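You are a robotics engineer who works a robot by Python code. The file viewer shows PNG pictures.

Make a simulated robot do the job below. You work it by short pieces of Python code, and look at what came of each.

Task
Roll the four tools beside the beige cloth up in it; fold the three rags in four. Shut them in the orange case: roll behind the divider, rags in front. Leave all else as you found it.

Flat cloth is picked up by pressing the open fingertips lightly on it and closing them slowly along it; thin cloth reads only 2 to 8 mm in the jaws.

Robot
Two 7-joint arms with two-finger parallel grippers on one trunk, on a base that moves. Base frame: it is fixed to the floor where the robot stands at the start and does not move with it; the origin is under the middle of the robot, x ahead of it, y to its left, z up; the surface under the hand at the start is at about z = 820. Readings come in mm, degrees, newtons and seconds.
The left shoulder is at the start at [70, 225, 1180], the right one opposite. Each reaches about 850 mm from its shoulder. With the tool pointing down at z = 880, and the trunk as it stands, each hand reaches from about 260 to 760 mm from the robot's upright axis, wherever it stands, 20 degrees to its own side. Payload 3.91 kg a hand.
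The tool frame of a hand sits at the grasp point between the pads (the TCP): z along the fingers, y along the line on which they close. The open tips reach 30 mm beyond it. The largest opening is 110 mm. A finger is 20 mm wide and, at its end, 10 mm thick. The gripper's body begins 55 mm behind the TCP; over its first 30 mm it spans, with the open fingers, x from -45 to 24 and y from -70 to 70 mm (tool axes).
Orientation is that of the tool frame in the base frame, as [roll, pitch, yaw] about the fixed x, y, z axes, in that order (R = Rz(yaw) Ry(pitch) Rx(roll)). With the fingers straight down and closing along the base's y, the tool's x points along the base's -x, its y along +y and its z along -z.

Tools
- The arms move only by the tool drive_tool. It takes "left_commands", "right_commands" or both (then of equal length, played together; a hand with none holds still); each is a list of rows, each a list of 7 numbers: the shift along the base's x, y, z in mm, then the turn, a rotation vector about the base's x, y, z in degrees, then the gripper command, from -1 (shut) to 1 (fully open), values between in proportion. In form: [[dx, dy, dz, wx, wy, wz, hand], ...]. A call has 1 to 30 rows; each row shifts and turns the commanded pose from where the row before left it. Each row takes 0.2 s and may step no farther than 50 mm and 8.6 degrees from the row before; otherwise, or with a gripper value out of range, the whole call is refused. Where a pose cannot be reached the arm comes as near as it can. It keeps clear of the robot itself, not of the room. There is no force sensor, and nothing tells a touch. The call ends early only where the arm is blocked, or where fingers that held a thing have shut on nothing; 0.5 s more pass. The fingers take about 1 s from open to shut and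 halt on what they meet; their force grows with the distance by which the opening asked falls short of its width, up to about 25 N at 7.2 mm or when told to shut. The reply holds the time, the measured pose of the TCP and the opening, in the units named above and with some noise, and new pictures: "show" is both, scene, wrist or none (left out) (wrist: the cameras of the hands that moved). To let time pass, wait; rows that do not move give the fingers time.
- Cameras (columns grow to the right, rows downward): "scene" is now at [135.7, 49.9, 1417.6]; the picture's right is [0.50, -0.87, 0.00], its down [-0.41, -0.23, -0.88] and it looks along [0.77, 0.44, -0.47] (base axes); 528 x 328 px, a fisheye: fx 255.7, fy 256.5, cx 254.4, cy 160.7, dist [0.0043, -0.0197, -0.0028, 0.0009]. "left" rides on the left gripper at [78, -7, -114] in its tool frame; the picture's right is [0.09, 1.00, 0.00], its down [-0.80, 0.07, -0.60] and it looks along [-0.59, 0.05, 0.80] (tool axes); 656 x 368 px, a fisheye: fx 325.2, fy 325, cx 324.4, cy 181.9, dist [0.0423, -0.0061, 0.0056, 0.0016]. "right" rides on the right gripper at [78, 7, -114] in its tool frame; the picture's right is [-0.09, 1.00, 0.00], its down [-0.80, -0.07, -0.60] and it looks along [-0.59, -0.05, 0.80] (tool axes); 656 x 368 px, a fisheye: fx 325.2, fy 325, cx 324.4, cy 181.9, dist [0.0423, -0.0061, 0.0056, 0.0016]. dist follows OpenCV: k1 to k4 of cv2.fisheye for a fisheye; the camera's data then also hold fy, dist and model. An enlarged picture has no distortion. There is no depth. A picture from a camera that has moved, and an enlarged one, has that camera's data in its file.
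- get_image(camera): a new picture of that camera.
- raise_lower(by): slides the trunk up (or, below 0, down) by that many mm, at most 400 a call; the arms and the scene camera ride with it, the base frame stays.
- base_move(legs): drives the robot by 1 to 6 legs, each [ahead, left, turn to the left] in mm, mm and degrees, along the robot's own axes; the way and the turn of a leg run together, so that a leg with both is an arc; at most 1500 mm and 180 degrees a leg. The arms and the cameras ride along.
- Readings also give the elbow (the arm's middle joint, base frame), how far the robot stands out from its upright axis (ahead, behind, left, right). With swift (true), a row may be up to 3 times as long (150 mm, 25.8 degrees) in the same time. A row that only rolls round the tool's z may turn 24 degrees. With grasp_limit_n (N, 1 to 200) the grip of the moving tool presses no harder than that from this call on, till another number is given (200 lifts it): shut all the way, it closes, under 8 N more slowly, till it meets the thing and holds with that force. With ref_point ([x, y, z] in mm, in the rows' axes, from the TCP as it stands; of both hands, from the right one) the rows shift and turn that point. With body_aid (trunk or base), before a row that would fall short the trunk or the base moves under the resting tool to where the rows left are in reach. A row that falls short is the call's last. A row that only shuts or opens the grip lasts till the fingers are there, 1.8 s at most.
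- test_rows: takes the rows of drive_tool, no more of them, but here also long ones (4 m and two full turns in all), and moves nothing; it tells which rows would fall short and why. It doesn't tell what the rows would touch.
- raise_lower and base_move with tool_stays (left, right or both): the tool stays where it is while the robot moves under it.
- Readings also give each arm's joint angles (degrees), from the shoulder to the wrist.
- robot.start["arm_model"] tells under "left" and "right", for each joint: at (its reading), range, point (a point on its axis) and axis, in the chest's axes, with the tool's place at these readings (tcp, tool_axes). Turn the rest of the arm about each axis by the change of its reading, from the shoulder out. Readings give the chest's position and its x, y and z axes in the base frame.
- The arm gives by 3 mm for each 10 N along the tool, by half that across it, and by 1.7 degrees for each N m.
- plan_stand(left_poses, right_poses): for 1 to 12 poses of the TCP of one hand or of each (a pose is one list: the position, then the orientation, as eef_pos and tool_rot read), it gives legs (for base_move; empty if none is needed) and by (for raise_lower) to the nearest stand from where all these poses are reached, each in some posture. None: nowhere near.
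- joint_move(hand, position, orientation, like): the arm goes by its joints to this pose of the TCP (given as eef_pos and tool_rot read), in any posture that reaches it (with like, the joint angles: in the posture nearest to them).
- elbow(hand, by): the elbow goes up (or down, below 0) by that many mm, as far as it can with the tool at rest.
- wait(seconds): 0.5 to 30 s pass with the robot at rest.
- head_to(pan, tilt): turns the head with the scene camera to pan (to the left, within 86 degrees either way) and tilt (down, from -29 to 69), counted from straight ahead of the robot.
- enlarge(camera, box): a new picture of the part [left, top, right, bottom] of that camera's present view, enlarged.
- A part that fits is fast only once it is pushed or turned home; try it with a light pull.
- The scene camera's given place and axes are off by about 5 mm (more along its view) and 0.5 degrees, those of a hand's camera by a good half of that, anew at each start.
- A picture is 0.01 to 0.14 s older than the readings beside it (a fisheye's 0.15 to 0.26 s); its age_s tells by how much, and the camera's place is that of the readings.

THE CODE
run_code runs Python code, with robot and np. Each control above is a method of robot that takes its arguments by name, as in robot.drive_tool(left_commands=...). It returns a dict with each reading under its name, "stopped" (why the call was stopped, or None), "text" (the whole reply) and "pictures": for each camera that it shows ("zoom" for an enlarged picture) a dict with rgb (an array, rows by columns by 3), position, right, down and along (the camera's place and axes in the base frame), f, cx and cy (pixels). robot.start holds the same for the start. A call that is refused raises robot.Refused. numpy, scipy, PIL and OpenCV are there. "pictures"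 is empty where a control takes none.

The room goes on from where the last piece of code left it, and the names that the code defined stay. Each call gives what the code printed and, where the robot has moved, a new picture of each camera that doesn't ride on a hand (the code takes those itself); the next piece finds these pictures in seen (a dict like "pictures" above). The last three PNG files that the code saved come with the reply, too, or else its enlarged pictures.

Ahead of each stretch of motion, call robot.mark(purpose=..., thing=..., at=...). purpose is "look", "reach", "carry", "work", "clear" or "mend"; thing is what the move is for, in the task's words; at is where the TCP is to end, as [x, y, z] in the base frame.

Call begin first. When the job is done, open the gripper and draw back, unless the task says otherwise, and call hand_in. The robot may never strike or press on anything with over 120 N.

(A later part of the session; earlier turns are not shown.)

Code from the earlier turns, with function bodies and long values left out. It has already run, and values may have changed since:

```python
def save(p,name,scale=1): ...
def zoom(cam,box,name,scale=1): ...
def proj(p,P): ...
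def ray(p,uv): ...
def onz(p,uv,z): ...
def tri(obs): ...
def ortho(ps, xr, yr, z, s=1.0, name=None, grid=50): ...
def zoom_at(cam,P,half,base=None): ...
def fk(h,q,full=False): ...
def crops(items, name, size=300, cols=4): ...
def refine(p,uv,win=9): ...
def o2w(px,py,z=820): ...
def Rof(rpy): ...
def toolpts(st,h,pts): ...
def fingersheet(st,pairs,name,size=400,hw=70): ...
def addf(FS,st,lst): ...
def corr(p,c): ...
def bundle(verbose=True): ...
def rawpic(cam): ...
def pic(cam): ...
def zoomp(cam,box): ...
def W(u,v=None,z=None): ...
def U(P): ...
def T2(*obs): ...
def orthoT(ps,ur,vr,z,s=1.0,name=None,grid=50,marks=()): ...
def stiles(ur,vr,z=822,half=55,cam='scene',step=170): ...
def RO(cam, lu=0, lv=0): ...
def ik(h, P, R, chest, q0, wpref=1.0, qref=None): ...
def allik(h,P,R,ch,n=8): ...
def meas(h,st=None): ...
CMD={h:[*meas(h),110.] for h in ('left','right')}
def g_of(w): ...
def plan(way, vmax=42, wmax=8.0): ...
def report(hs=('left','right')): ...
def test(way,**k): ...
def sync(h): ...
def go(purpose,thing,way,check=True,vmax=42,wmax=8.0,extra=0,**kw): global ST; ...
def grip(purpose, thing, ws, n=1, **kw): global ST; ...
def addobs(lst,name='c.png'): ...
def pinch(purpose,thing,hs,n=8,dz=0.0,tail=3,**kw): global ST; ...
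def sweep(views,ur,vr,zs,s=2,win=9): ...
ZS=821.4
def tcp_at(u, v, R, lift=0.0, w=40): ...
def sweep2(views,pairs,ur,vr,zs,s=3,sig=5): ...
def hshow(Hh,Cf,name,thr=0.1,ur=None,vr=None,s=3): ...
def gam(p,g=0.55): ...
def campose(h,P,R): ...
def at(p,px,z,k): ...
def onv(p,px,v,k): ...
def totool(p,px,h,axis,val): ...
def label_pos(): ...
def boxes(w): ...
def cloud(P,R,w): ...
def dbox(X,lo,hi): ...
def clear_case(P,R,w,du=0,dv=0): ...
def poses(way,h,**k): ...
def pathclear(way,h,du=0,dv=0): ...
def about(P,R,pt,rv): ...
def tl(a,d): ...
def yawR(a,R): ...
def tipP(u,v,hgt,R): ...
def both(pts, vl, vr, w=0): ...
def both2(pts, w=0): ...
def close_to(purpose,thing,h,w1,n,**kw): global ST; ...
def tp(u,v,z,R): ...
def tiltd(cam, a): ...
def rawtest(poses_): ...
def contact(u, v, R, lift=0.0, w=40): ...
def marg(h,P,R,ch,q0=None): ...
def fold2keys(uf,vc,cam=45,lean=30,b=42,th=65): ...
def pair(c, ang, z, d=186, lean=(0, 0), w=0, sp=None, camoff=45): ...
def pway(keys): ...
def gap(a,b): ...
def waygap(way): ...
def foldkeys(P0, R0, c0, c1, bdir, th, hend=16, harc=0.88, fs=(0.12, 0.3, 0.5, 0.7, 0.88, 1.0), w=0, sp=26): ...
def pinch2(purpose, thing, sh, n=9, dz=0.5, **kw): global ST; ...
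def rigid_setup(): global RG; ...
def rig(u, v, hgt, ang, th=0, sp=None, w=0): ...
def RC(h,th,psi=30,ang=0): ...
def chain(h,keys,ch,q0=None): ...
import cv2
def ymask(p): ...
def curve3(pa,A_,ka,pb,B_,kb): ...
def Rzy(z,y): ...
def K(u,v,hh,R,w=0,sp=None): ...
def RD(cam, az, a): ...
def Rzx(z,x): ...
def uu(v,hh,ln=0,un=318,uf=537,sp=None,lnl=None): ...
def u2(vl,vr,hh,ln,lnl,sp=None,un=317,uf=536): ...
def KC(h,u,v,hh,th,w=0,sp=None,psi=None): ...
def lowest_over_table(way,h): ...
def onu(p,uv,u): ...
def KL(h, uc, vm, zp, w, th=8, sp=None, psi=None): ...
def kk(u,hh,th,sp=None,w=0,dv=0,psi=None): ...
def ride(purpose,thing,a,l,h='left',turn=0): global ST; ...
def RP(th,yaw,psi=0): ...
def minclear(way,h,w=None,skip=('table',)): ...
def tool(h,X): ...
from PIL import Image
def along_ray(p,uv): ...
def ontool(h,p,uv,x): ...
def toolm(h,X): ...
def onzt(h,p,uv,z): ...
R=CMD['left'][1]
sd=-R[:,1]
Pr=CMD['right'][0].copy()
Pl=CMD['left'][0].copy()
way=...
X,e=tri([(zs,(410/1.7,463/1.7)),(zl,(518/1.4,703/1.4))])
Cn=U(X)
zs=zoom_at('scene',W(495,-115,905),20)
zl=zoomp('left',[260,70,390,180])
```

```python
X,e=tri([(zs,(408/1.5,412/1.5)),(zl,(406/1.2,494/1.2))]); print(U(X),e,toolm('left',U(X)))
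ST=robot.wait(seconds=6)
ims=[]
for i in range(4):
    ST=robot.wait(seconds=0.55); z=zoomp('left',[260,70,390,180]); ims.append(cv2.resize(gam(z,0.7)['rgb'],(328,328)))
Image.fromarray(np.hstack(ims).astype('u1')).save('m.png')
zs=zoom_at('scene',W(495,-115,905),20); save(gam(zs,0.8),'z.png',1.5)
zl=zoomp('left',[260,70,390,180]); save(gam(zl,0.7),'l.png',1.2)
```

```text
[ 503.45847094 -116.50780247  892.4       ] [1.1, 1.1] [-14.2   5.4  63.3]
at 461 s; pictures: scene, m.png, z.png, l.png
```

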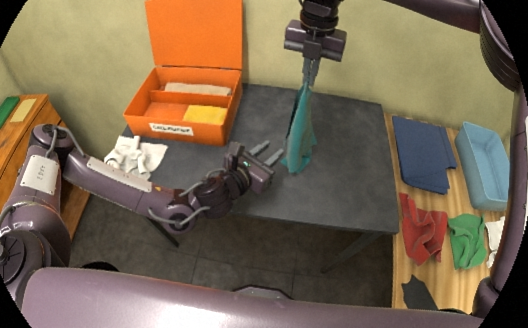

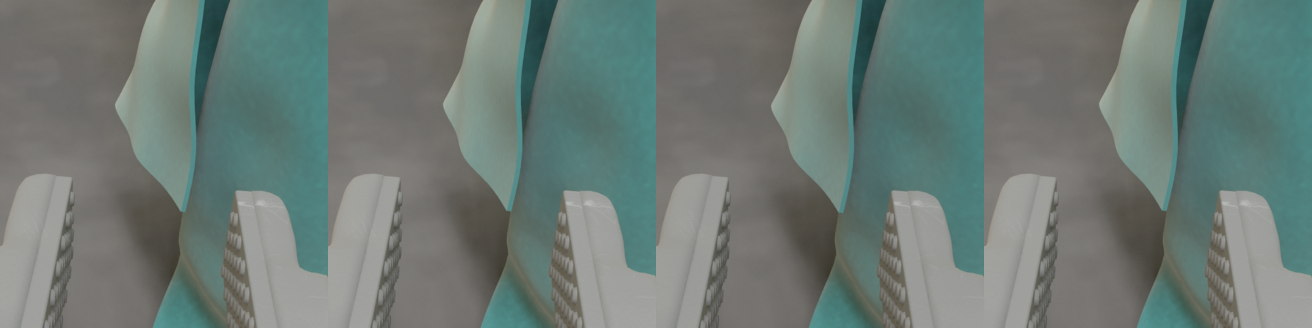

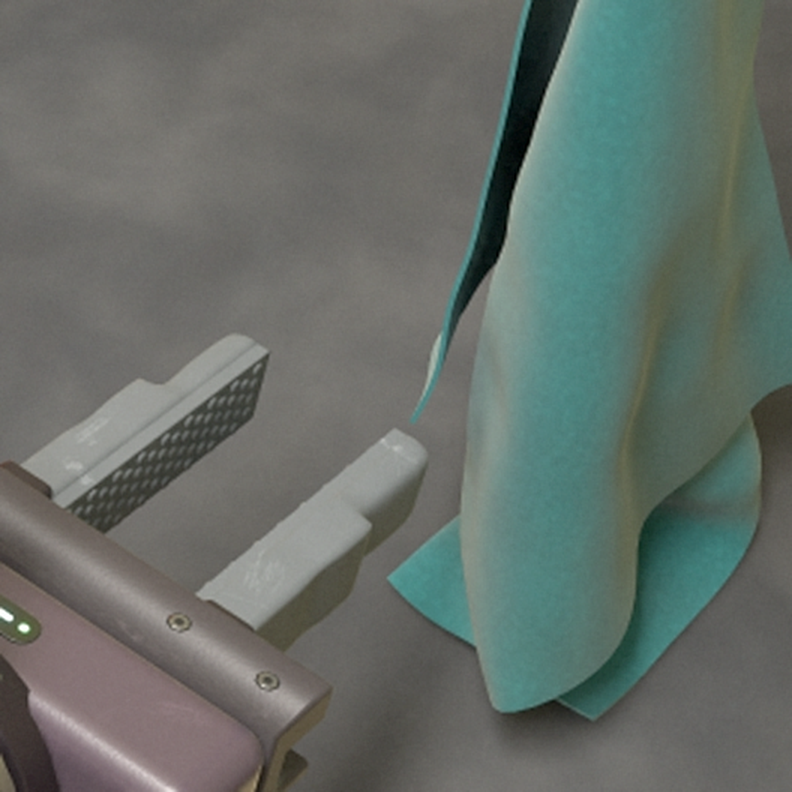

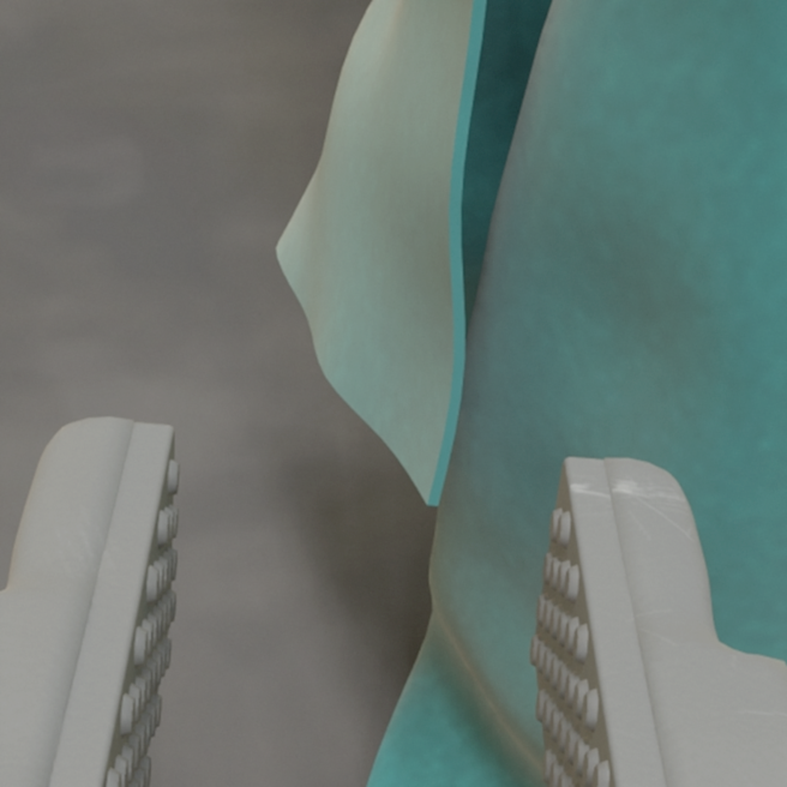

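```python
X,e=tri([(zs,(414/1.5,420/1.5)),(zl,(432/1.2,505/1.2))]); Cn=U(X); print(Cn,e,toolm('left',Cn))
Pm,Rm=meas('left'); off=Pm-CMD['left'][0]
R=yawR(16,CMD['left'][1])
Pg=Cn+11*R[:,0]+(23-30)*R[:,2]-7.5*R[:,1]-off
way={'left':[(Pg-40*R[:,2],R,27,14),(Pg,R,27,12)]}
assert minclear(way,'left',skip=())>8
go("reach","teal rag",way)
zs=zoom_at('scene',W(495,-115,905),24); save(gam(zs,0.8),'z.png',1.5)
zl=zoomp('left',[240,60,410,210]); save(gam(zl,0.7),'l.png',1.3)
```

```text
[ 500.89247746 -118.14049272  892.7       ] [0.9, 0.9] [-14.3   8.1  61.8]
{'front': 112.7, 'rear': 275.7, 'right': 112.7, 'left': 404.9, 'div': 208.0, 'floor': 135.4, 'lid': 282.1, 'wall': 297.1, 'table': 57.8}
6 rows: every row is in reach
left: at [ 499.  -109.9  905. ] err [0.8 1.5 2. ] roterr [-0.1  0.5 -0.1] width 27.4 q [58, 31, -116, 102, 59, -52, -127] elbow [ 254.  225. 1088.]
t 462.5 chest z 1235.2 stopped: None
at 463 s; pictures: scene, z.png, l.png
```

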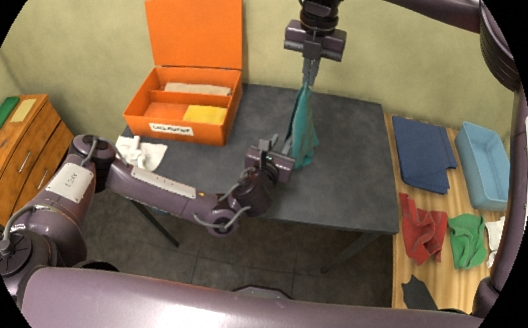

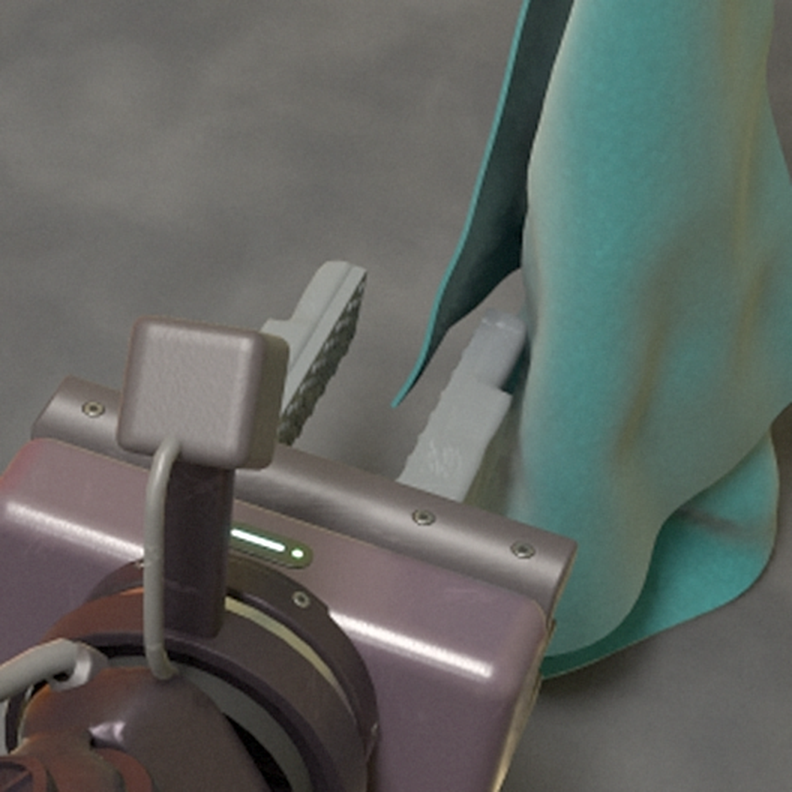

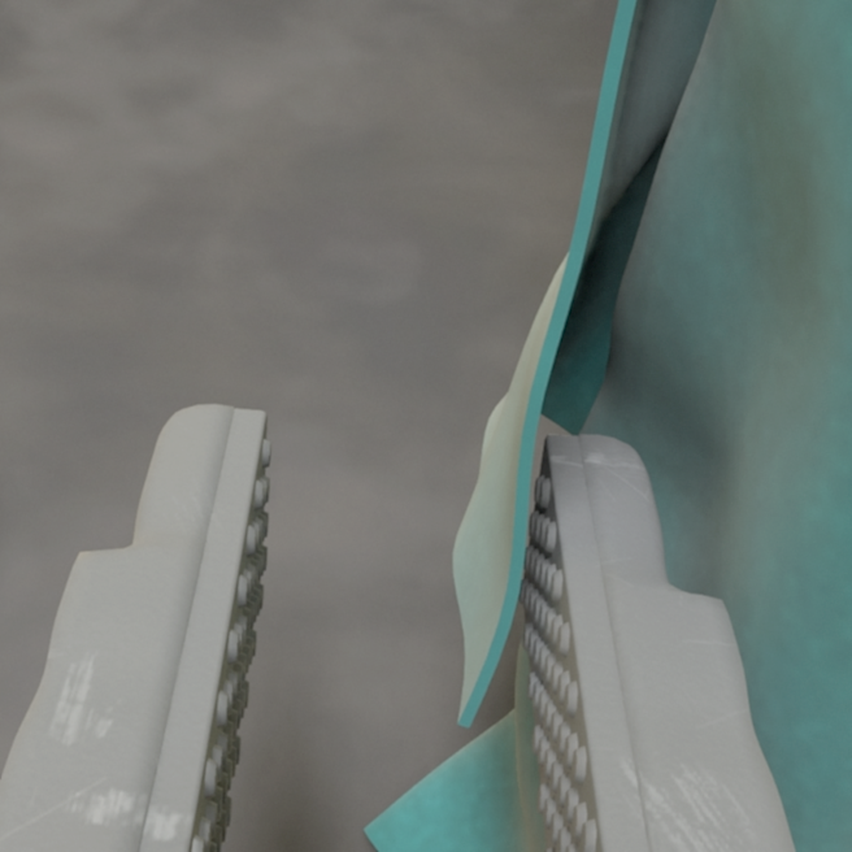

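```python
X,e=tri([(zs,(394/1.5,407/1.5)),(zl,(464/1.3,726/1.3))]); print(toolm('left',U(X)),e)
grip("reach","teal rag",{'left':0},n=1)
assert ST['left_width']<2.2
way={'left':[K(455,-125,135,RD(-14,-20,52),0,30),K(380,-190,212,RD(-8,-35,24),0,32),K(328,-255,242,RO(0,0,-10),0,26)],
     'right':[K(538,-175,270,RO(-7),0,30),K(540,-220,256,RO(-3),0,30),K(540,-255,242,RO(0,0,0),0,26)]}
waygap(way)
ds=[round(np.linalg.norm(a[0]+30*a[1][:,2]-b[0]-30*b[1][:,2])) for a,b in zip(poses(way,'left'),poses(way,'right'))]; print(ds); assert max(ds)<216
go("work","teal rag",way)
ST=robot.wait(seconds=1.5)
zs=zoom_at('scene',W(430,-255,950),70); save(gam(zs,0.8),'z.png',1.6)
pl=pic('left'); save(gam(pl,0.7),'l.png',1.5); pr=pic('right'); save(gam(pr,0.7),'r.png',1.5)
```

```text
[-0.9  5.3 -5.4] [0.5, 0.5]
left: at [ 499.3 -110.3  905.2] err [1.2 1.1 2.2] roterr [-0.1  0.5 -0.1] width 1.9 q [58, 31, -115, 102, 58, -52, -127] elbow [ 254.  226. 1089.]
t 464.4 chest z 1235.2 stopped: None
hand gap 69.0
[185, 175, 168, 164, 159, 158, 163, 174, 187, 201, 212]
11 rows: every row is in reach
left: at [ 328.7 -248.7 1094.4] err [0.7 1.1 1.5] roterr [-0.3  0.1 -0.1] width 1.9 q [116, 4, -92, 101, -74, 23, 12] elbow [ 303.   90. 1364.]
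right: at [ 540.1 -255.2 1094.5] err [ 0.1 -0.2  1.1] roterr [ 0.3  0.3 -0. ] width 1.9 q [128, 12, -132, 75, -68, 44, -32] elbow [ 277. -408. 1405.]
t 469.4 chest z 1234.7 stopped: None
at 472 s; pictures: scene, z.png, l.png, r.png
```

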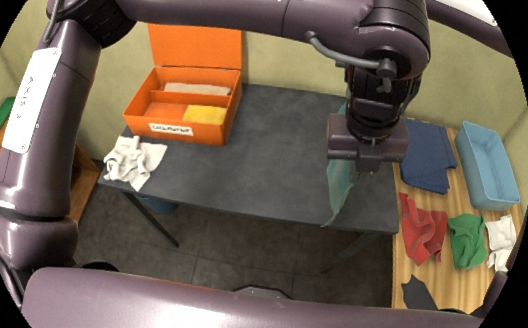

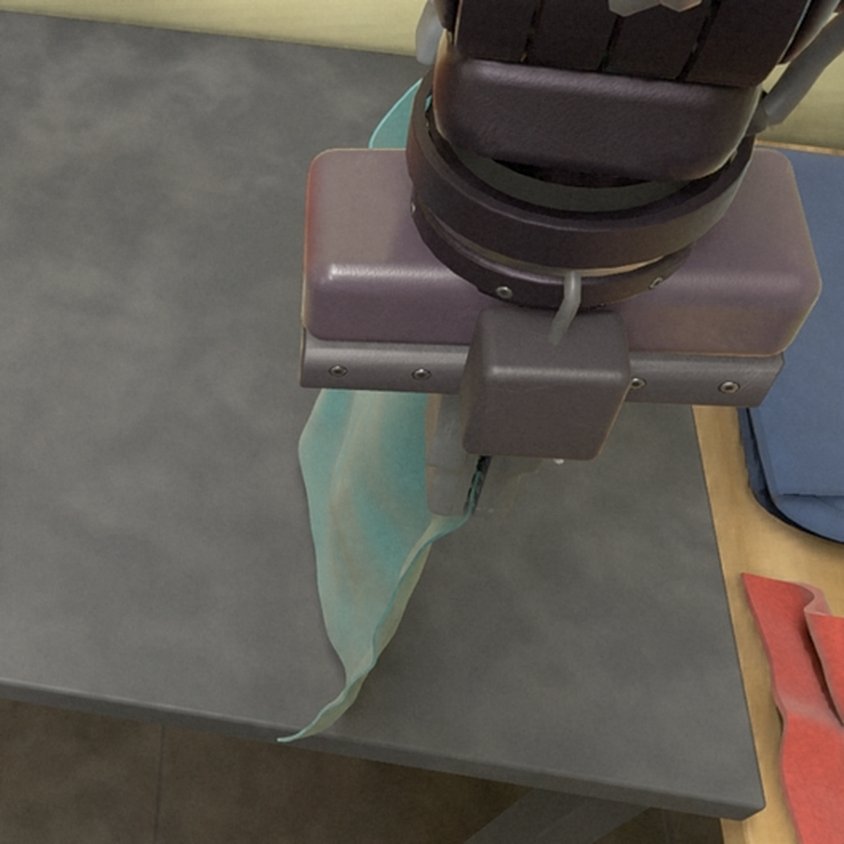

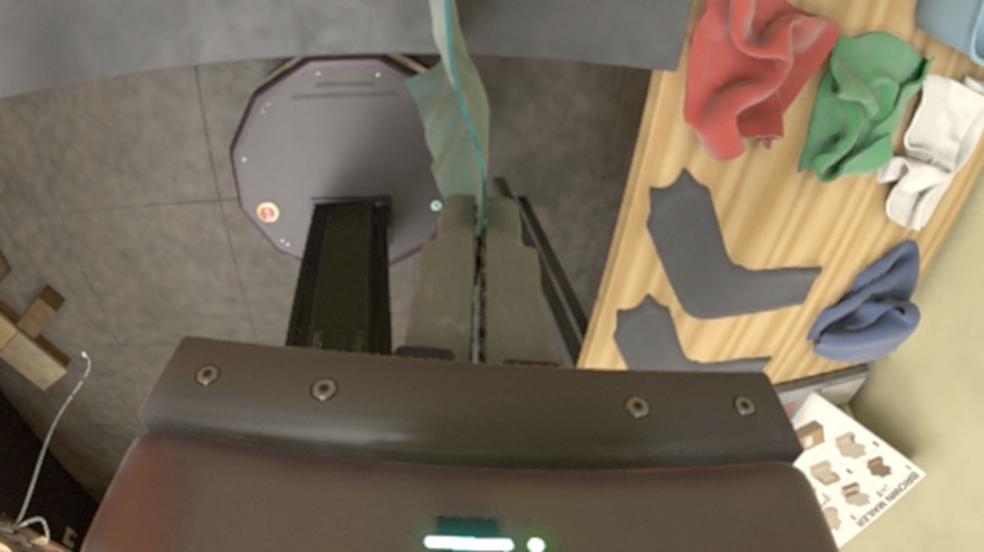

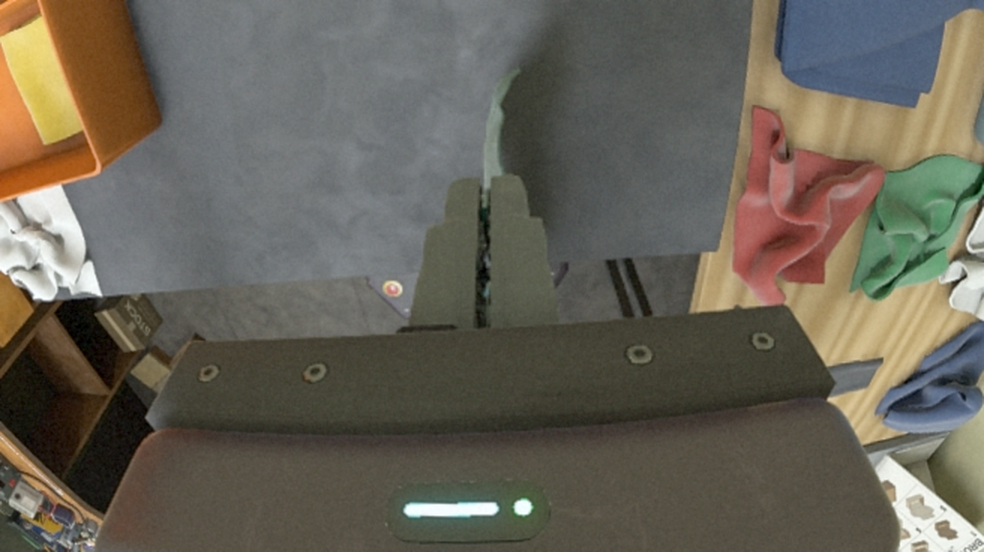

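```python
zs2=zoom_at('scene',W(328,-252,1075),16); save(gam(zs2,0.6),'z.png',1.5)
zl2=zoomp('left',[260,0,380,190]); save(gam(zl2,0.7),'l.png',1.3)
X,e=tri([(zs,(277/1.6,741/1.6)),(pl,(407/1.5,79/1.5))]); print('near low corner',U(X),e)
for z in (835,845,855): print(U(onz(pr,(519/1.5,69/1.5),z)).round(0))
```

```text
near low corner [ 319.60251849 -240.86502481  840.        ] [2.2, 2.2]
[ 532. -278.  835.]
[ 535. -278.  845.]
[ 537. -277.  855.]
at 472 s; pictures: z.png, l.png
```

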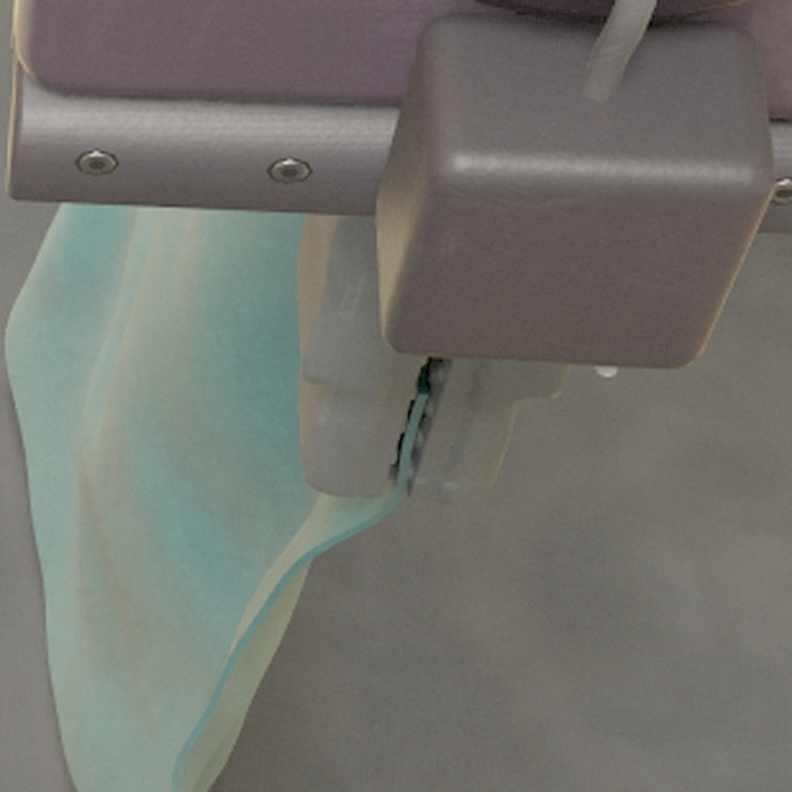

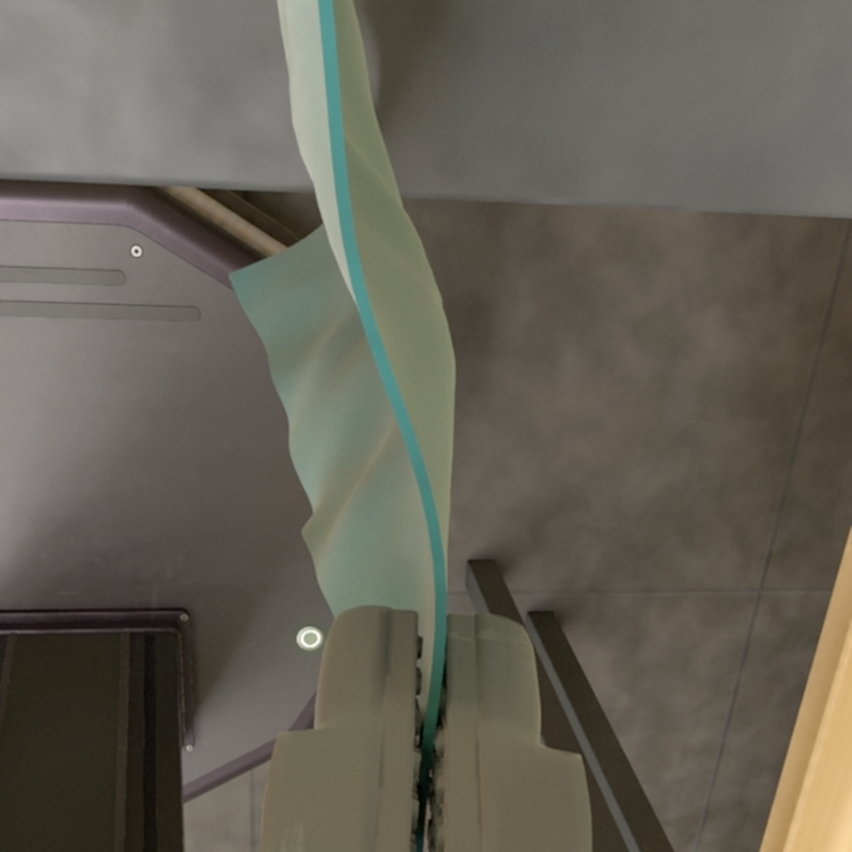

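```python
way=pway([uu(-236,221,0,321,541,sp=24,lnl=-8),uu(-148,157,0,321,541,sp=30,lnl=-4),uu(-55,84,6,321,541,sp=26,lnl=0)])
go("work","teal rag",way)
t=stiles((290,590),(-290,10),ZS,step=150)
orthoT([gam(x,0.8) for x in t],(290,590),(-290,10),ZS,3,'o.png',grid=20)
pl=pic('left'); pr=pic('right')
orthoT([pl],(290,590),(-290,10),ZS,2.4,'a.png',grid=20); orthoT([pr],(290,590),(-290,10),ZS,2.4,'b.png',grid=20)
```

```text
10 rows: every row is in reach
left: at [322.3 -53.4 937.1] err [1.3 1.6 1.7] roterr [-0.5  0.2 -0.1] width 1.9 q [108, 28, -116, 123, -67, 4, 2] elbow [ 294.  211. 1313.]
right: at [541.4 -57.4 936.7] err [0.4 0.7 1.5] roterr [0.1 0.  0.1] width 1.9 q [102, -13, -128, 50, -56, 36, -18] elbow [ 317. -277. 1283.]
t 475.4 chest z 1234.8 stopped: None
at 475 s; pictures: scene, o.png, a.png, b.png
```

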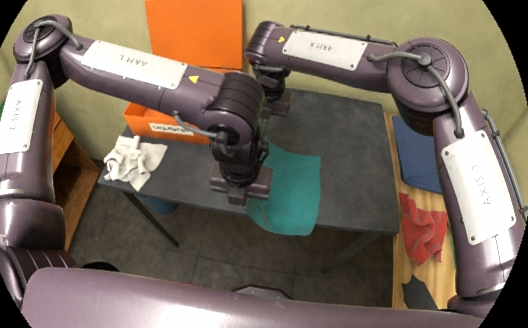

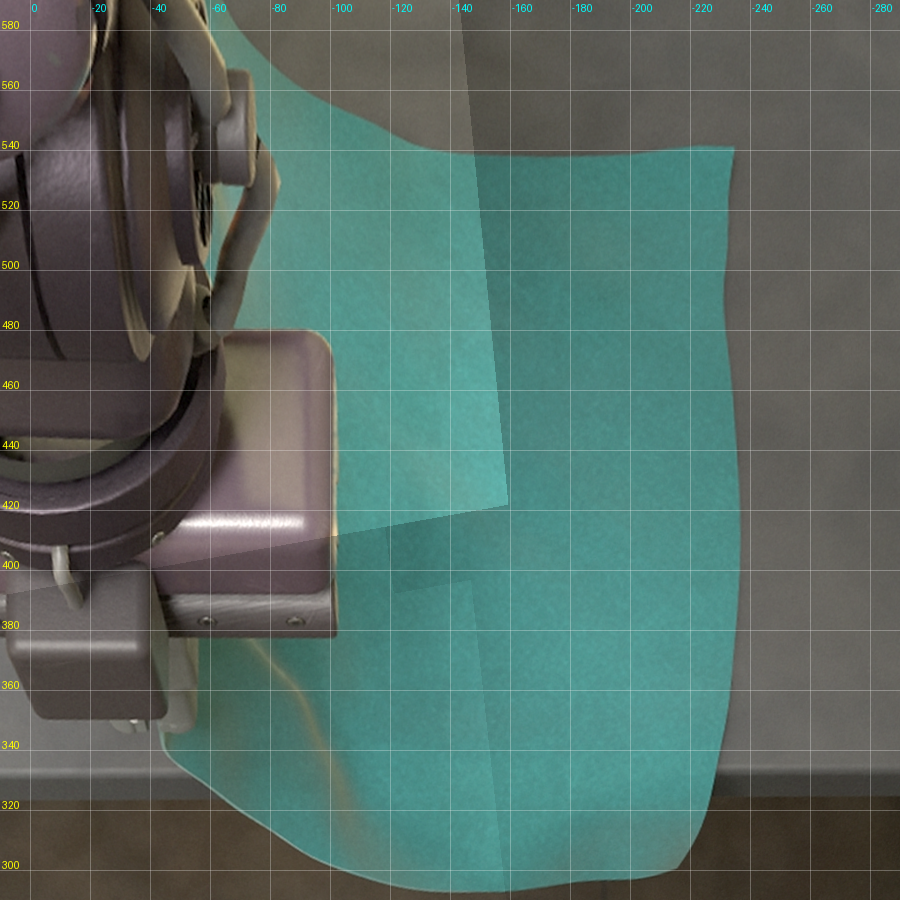

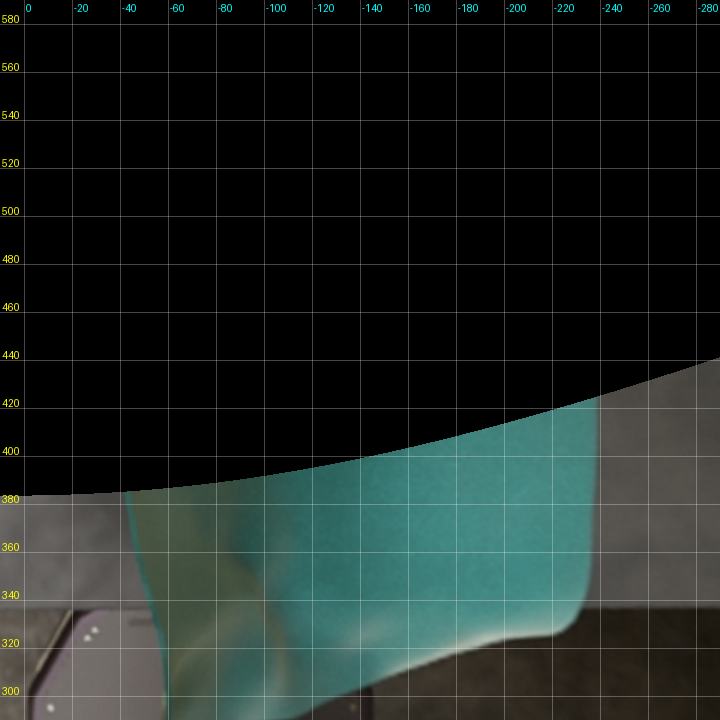

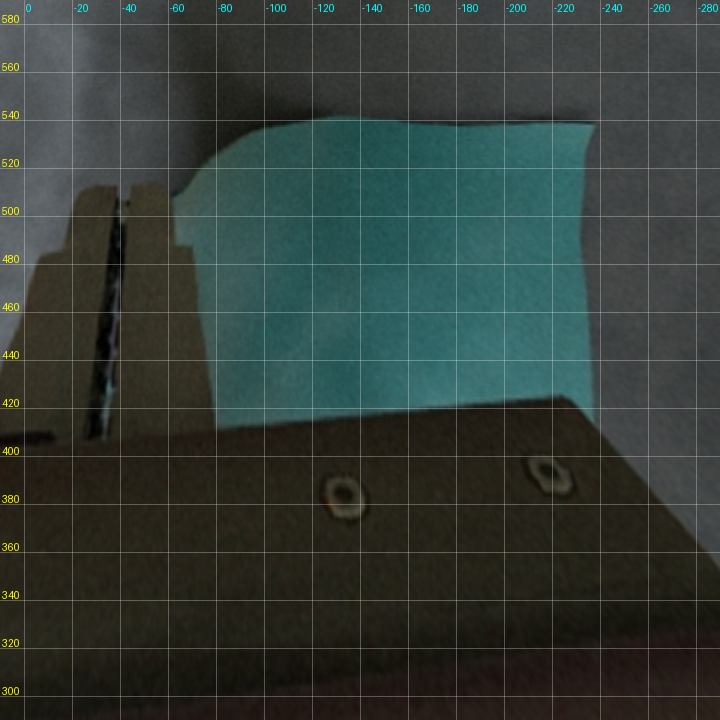

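```python
for lnl in (15,10,5,0):
    way=pway([u2(-100,-102,93,8,lnl*.2,26,317,537),u2(-148,-151,82,14,lnl*.5,26,313,533),u2(-188,-193,46,24,lnl*.8,22,310,530),u2(-209,-213,9,28,lnl,16,309,529)])
    if test(way): break
print(lnl)
go("work","teal rag",way)
t=stiles((280,580),(-290,10),ZS,step=150)
orthoT([gam(x,0.8) for x in t],(280,580),(-290,10),ZS,3,'o.png',grid=20)
pl=pic('left'); pr=pic('right'); save(gam(pl,0.7),'l.png',1.5); save(gam(pr,0.7),'r.png',1.5)
```

```text
10 rows: every row is in reach
15
10 rows: every row is in reach
left: at [ 310.6 -215.5  861.3] err [1.6 1.2 1.9] roterr [-0.4  0.1  0.1] width 1.9 q [98, -20, -120, 84, -72, 14, 12] elbow [ 307.  -31. 1264.]
right: at [ 529.  -227.   857.7] err [-0.   0.1  0.8] roterr [ 0.3 -0.1  0.2] width 1.9 q [94, 28, -125, 77, -33, 27, -31] elbow [ 307. -489. 1241.]
t 478.6 chest z 1235.0 stopped: None
at 479 s; pictures: scene, o.png, l.png, r.png
```

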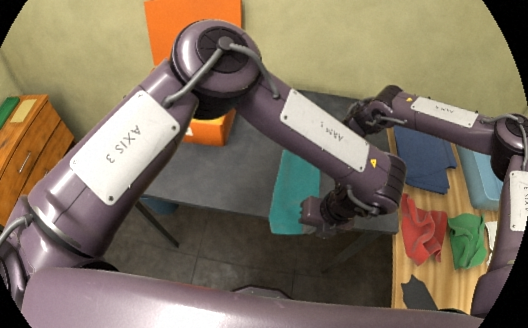

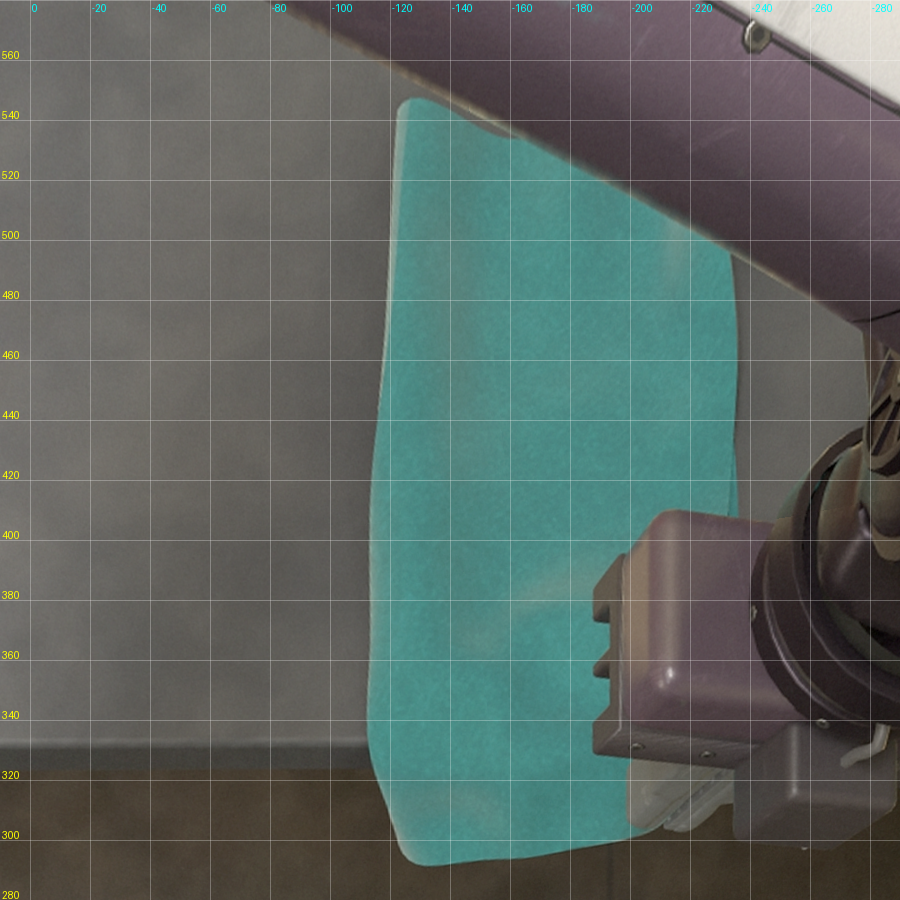

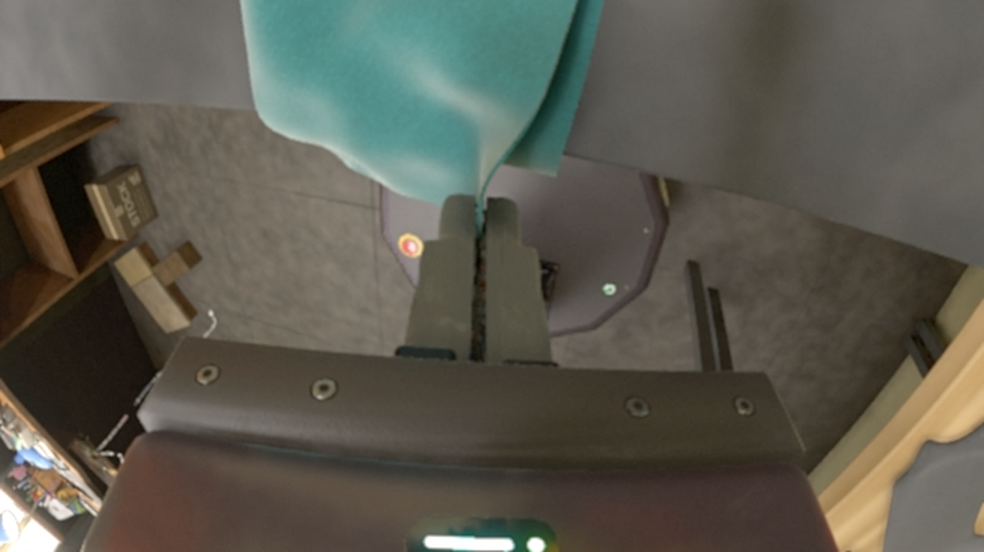

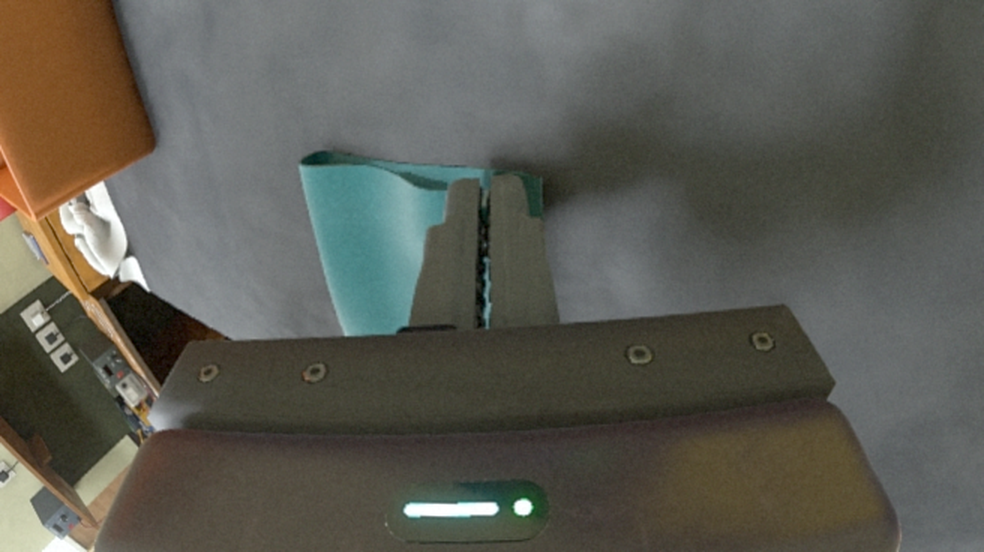

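```python
import inspect
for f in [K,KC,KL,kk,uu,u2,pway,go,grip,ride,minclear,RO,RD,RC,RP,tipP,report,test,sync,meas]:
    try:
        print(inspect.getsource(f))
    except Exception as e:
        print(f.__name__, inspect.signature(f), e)
```

```text
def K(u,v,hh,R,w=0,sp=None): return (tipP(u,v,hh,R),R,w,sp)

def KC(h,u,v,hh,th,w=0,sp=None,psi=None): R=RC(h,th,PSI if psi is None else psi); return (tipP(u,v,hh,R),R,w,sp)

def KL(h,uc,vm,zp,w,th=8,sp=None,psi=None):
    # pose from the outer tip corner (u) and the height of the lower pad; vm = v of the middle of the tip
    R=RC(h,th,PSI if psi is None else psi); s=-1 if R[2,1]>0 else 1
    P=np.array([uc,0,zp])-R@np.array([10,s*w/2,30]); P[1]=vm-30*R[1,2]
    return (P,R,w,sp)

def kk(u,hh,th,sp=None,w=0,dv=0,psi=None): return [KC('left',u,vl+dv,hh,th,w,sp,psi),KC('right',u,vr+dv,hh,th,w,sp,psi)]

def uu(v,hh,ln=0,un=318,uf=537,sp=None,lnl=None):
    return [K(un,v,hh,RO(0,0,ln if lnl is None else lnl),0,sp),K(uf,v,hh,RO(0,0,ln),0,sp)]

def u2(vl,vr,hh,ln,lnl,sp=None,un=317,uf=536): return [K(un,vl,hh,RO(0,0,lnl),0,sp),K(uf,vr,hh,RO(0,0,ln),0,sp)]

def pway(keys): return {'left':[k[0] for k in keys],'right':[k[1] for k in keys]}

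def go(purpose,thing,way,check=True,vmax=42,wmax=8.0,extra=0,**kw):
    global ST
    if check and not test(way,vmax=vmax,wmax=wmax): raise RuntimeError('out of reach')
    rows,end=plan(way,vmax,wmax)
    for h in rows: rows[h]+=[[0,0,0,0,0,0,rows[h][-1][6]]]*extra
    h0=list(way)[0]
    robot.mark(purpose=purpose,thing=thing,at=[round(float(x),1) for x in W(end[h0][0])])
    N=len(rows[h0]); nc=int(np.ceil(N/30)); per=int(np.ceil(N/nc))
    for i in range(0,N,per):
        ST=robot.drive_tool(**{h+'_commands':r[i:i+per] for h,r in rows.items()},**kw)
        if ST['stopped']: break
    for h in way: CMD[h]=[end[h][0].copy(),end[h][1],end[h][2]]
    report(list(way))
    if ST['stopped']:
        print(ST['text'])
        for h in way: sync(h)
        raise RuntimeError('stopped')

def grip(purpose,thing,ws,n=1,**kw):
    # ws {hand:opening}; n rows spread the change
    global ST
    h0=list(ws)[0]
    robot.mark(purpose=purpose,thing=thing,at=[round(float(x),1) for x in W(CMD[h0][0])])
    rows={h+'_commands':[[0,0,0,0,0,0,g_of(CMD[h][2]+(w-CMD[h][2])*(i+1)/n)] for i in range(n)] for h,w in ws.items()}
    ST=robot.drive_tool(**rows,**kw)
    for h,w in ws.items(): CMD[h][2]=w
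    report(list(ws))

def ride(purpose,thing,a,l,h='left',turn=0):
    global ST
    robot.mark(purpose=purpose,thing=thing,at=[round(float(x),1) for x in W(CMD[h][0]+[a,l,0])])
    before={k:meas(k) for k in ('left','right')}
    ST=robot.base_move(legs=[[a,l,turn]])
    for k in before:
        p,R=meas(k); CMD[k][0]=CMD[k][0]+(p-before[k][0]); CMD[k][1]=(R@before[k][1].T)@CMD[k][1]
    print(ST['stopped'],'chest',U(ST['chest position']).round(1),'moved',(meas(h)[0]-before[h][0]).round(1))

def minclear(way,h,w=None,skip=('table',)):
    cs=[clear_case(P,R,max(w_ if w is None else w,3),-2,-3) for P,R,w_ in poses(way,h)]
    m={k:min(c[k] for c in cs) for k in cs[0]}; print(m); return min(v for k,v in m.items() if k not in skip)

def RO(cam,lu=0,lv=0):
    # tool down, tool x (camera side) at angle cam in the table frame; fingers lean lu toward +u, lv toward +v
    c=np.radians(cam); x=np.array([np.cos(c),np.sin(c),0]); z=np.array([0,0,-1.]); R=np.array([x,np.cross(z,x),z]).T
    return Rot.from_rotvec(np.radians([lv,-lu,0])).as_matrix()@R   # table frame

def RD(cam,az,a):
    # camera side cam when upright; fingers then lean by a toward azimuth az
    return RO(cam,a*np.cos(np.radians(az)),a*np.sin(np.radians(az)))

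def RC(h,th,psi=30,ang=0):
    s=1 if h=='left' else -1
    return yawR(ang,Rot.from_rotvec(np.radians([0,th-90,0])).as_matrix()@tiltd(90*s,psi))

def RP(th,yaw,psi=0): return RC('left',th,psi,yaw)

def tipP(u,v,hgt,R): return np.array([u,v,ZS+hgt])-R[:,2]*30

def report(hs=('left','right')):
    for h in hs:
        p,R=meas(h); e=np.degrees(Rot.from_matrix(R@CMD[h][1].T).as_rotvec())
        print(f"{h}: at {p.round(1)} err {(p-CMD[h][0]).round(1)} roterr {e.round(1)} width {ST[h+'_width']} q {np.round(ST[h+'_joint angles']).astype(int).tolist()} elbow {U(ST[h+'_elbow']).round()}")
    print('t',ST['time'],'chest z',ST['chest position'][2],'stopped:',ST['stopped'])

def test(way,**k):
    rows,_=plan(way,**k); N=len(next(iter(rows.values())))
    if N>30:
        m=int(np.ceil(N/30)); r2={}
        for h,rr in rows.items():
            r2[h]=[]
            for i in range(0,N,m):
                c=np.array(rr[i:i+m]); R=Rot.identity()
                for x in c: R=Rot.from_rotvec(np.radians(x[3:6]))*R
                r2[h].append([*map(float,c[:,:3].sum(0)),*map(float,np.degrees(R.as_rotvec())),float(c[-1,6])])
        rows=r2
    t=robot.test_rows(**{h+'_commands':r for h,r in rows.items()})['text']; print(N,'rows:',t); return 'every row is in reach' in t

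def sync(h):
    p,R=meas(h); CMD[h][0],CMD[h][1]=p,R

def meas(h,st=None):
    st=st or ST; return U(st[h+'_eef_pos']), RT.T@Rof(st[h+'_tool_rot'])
at 479 s; pictures: none, as the robot has not moved
```

```python
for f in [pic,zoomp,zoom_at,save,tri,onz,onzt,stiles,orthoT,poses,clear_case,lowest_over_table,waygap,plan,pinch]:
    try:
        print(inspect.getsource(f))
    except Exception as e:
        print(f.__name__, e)
ps=pic('scene'); pl=pic('left'); pr=pic('right')
save(ps,'s',2); save(pl,'l',1.5); save(pr,'r',1.5)
report()
```

```text
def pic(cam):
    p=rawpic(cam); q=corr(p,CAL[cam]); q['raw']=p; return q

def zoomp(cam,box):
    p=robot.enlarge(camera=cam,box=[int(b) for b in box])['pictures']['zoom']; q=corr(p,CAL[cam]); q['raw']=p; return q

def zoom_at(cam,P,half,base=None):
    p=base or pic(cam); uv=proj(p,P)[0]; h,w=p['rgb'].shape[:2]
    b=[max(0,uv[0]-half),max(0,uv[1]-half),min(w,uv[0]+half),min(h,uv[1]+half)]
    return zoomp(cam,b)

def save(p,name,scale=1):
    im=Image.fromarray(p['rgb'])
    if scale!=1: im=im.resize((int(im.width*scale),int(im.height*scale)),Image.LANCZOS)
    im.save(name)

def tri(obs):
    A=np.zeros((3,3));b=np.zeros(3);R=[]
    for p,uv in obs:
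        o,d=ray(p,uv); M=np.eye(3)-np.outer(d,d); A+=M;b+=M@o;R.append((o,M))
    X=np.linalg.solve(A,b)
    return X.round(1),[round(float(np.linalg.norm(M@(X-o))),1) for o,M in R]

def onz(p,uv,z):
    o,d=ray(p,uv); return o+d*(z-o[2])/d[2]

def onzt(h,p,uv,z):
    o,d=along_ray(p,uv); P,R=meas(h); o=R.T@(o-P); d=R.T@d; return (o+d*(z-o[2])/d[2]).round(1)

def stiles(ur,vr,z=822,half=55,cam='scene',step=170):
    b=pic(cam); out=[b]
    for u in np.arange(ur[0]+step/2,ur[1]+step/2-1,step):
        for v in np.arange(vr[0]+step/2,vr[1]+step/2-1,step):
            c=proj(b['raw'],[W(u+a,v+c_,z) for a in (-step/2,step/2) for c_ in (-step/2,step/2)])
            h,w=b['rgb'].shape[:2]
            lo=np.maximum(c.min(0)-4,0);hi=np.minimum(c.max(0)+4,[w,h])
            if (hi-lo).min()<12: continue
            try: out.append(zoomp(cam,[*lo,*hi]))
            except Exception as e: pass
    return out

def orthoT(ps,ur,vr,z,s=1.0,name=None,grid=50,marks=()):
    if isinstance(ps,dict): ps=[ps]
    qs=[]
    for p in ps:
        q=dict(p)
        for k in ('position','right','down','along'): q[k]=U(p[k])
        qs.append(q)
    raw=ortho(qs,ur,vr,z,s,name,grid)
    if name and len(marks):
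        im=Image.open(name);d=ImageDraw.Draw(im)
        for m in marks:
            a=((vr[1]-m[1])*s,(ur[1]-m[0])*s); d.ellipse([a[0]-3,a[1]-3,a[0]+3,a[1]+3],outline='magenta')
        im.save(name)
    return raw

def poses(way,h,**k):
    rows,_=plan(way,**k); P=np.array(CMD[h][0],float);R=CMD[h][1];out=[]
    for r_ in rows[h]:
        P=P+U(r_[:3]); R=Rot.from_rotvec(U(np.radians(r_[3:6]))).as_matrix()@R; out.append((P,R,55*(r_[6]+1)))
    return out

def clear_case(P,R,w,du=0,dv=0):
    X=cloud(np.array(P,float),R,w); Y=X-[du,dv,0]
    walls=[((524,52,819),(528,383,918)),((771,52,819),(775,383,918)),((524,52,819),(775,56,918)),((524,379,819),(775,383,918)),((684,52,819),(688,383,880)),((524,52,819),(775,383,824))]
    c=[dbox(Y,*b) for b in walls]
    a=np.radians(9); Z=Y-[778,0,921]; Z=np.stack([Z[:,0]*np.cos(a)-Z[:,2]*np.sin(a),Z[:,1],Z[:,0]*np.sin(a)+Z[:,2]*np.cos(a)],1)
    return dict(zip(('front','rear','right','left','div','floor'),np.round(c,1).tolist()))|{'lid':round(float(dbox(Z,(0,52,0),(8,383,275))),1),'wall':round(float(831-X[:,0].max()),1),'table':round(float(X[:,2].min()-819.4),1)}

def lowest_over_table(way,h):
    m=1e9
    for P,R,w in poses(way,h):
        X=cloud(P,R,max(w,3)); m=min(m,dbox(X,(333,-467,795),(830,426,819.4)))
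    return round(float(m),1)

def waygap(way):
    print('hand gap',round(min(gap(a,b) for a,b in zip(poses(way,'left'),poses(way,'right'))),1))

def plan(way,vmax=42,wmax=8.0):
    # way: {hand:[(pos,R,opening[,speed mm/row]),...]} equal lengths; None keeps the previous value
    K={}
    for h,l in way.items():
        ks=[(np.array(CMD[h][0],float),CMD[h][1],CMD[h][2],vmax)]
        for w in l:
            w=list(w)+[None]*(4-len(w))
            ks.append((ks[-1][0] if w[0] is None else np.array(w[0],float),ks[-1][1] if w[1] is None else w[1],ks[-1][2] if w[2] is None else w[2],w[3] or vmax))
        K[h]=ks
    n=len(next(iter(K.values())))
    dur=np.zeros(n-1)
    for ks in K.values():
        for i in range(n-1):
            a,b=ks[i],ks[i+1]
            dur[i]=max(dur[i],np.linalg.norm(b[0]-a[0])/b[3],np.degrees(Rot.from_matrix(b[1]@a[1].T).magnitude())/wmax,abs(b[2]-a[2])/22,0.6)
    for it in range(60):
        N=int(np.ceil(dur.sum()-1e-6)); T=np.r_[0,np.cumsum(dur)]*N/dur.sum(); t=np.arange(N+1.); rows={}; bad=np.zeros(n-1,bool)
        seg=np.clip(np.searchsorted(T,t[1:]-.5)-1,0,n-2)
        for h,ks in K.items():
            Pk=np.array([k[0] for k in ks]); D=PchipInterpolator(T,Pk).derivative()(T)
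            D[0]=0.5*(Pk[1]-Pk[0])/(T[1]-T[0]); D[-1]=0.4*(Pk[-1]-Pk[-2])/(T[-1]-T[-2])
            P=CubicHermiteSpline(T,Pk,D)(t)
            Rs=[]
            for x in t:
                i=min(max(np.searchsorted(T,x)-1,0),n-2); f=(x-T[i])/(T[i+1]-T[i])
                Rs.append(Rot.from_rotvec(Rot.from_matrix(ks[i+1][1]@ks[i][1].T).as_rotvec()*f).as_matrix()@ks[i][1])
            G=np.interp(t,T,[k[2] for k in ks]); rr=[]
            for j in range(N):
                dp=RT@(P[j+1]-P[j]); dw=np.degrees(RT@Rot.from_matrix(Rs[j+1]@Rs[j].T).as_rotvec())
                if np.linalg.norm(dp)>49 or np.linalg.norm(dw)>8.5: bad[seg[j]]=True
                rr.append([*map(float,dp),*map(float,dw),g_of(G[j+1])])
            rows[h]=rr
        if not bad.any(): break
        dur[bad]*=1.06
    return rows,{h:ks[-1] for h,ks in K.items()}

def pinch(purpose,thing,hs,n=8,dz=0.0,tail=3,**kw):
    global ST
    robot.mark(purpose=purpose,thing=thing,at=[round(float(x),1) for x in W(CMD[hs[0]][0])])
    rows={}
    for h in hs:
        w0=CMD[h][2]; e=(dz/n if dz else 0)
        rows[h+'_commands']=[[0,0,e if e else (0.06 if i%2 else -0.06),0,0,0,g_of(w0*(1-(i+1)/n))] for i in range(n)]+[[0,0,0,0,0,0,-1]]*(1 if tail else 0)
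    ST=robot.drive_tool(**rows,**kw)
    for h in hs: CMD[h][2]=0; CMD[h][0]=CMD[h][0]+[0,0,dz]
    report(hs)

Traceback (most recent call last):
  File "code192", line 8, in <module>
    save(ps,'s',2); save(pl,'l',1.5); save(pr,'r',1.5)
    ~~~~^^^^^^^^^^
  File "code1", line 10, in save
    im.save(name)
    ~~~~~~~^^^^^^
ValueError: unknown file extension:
at 479 s; pictures: none, as the robot has not moved
```

```python
save(ps,'s.png',2); save(pl,'l.png',1.5); save(pr,'r.png',1.5)
report()
```

```text
left: at [ 310.6 -215.5  861.3] err [1.6 1.2 1.9] roterr [-0.4  0.1  0.1] width 1.9 q [98, -20, -120, 84, -72, 14, 12] elbow [ 307.  -31. 1264.]
right: at [ 529.  -227.   857.7] err [-0.   0.1  0.8] roterr [ 0.3 -0.1  0.2] width 1.9 q [94, 28, -125, 77, -33, 27, -31] elbow [ 307. -489. 1241.]
t 478.6 chest z 1235.0 stopped: None
at 479 s; pictures: s.png, l.png, r.png
```

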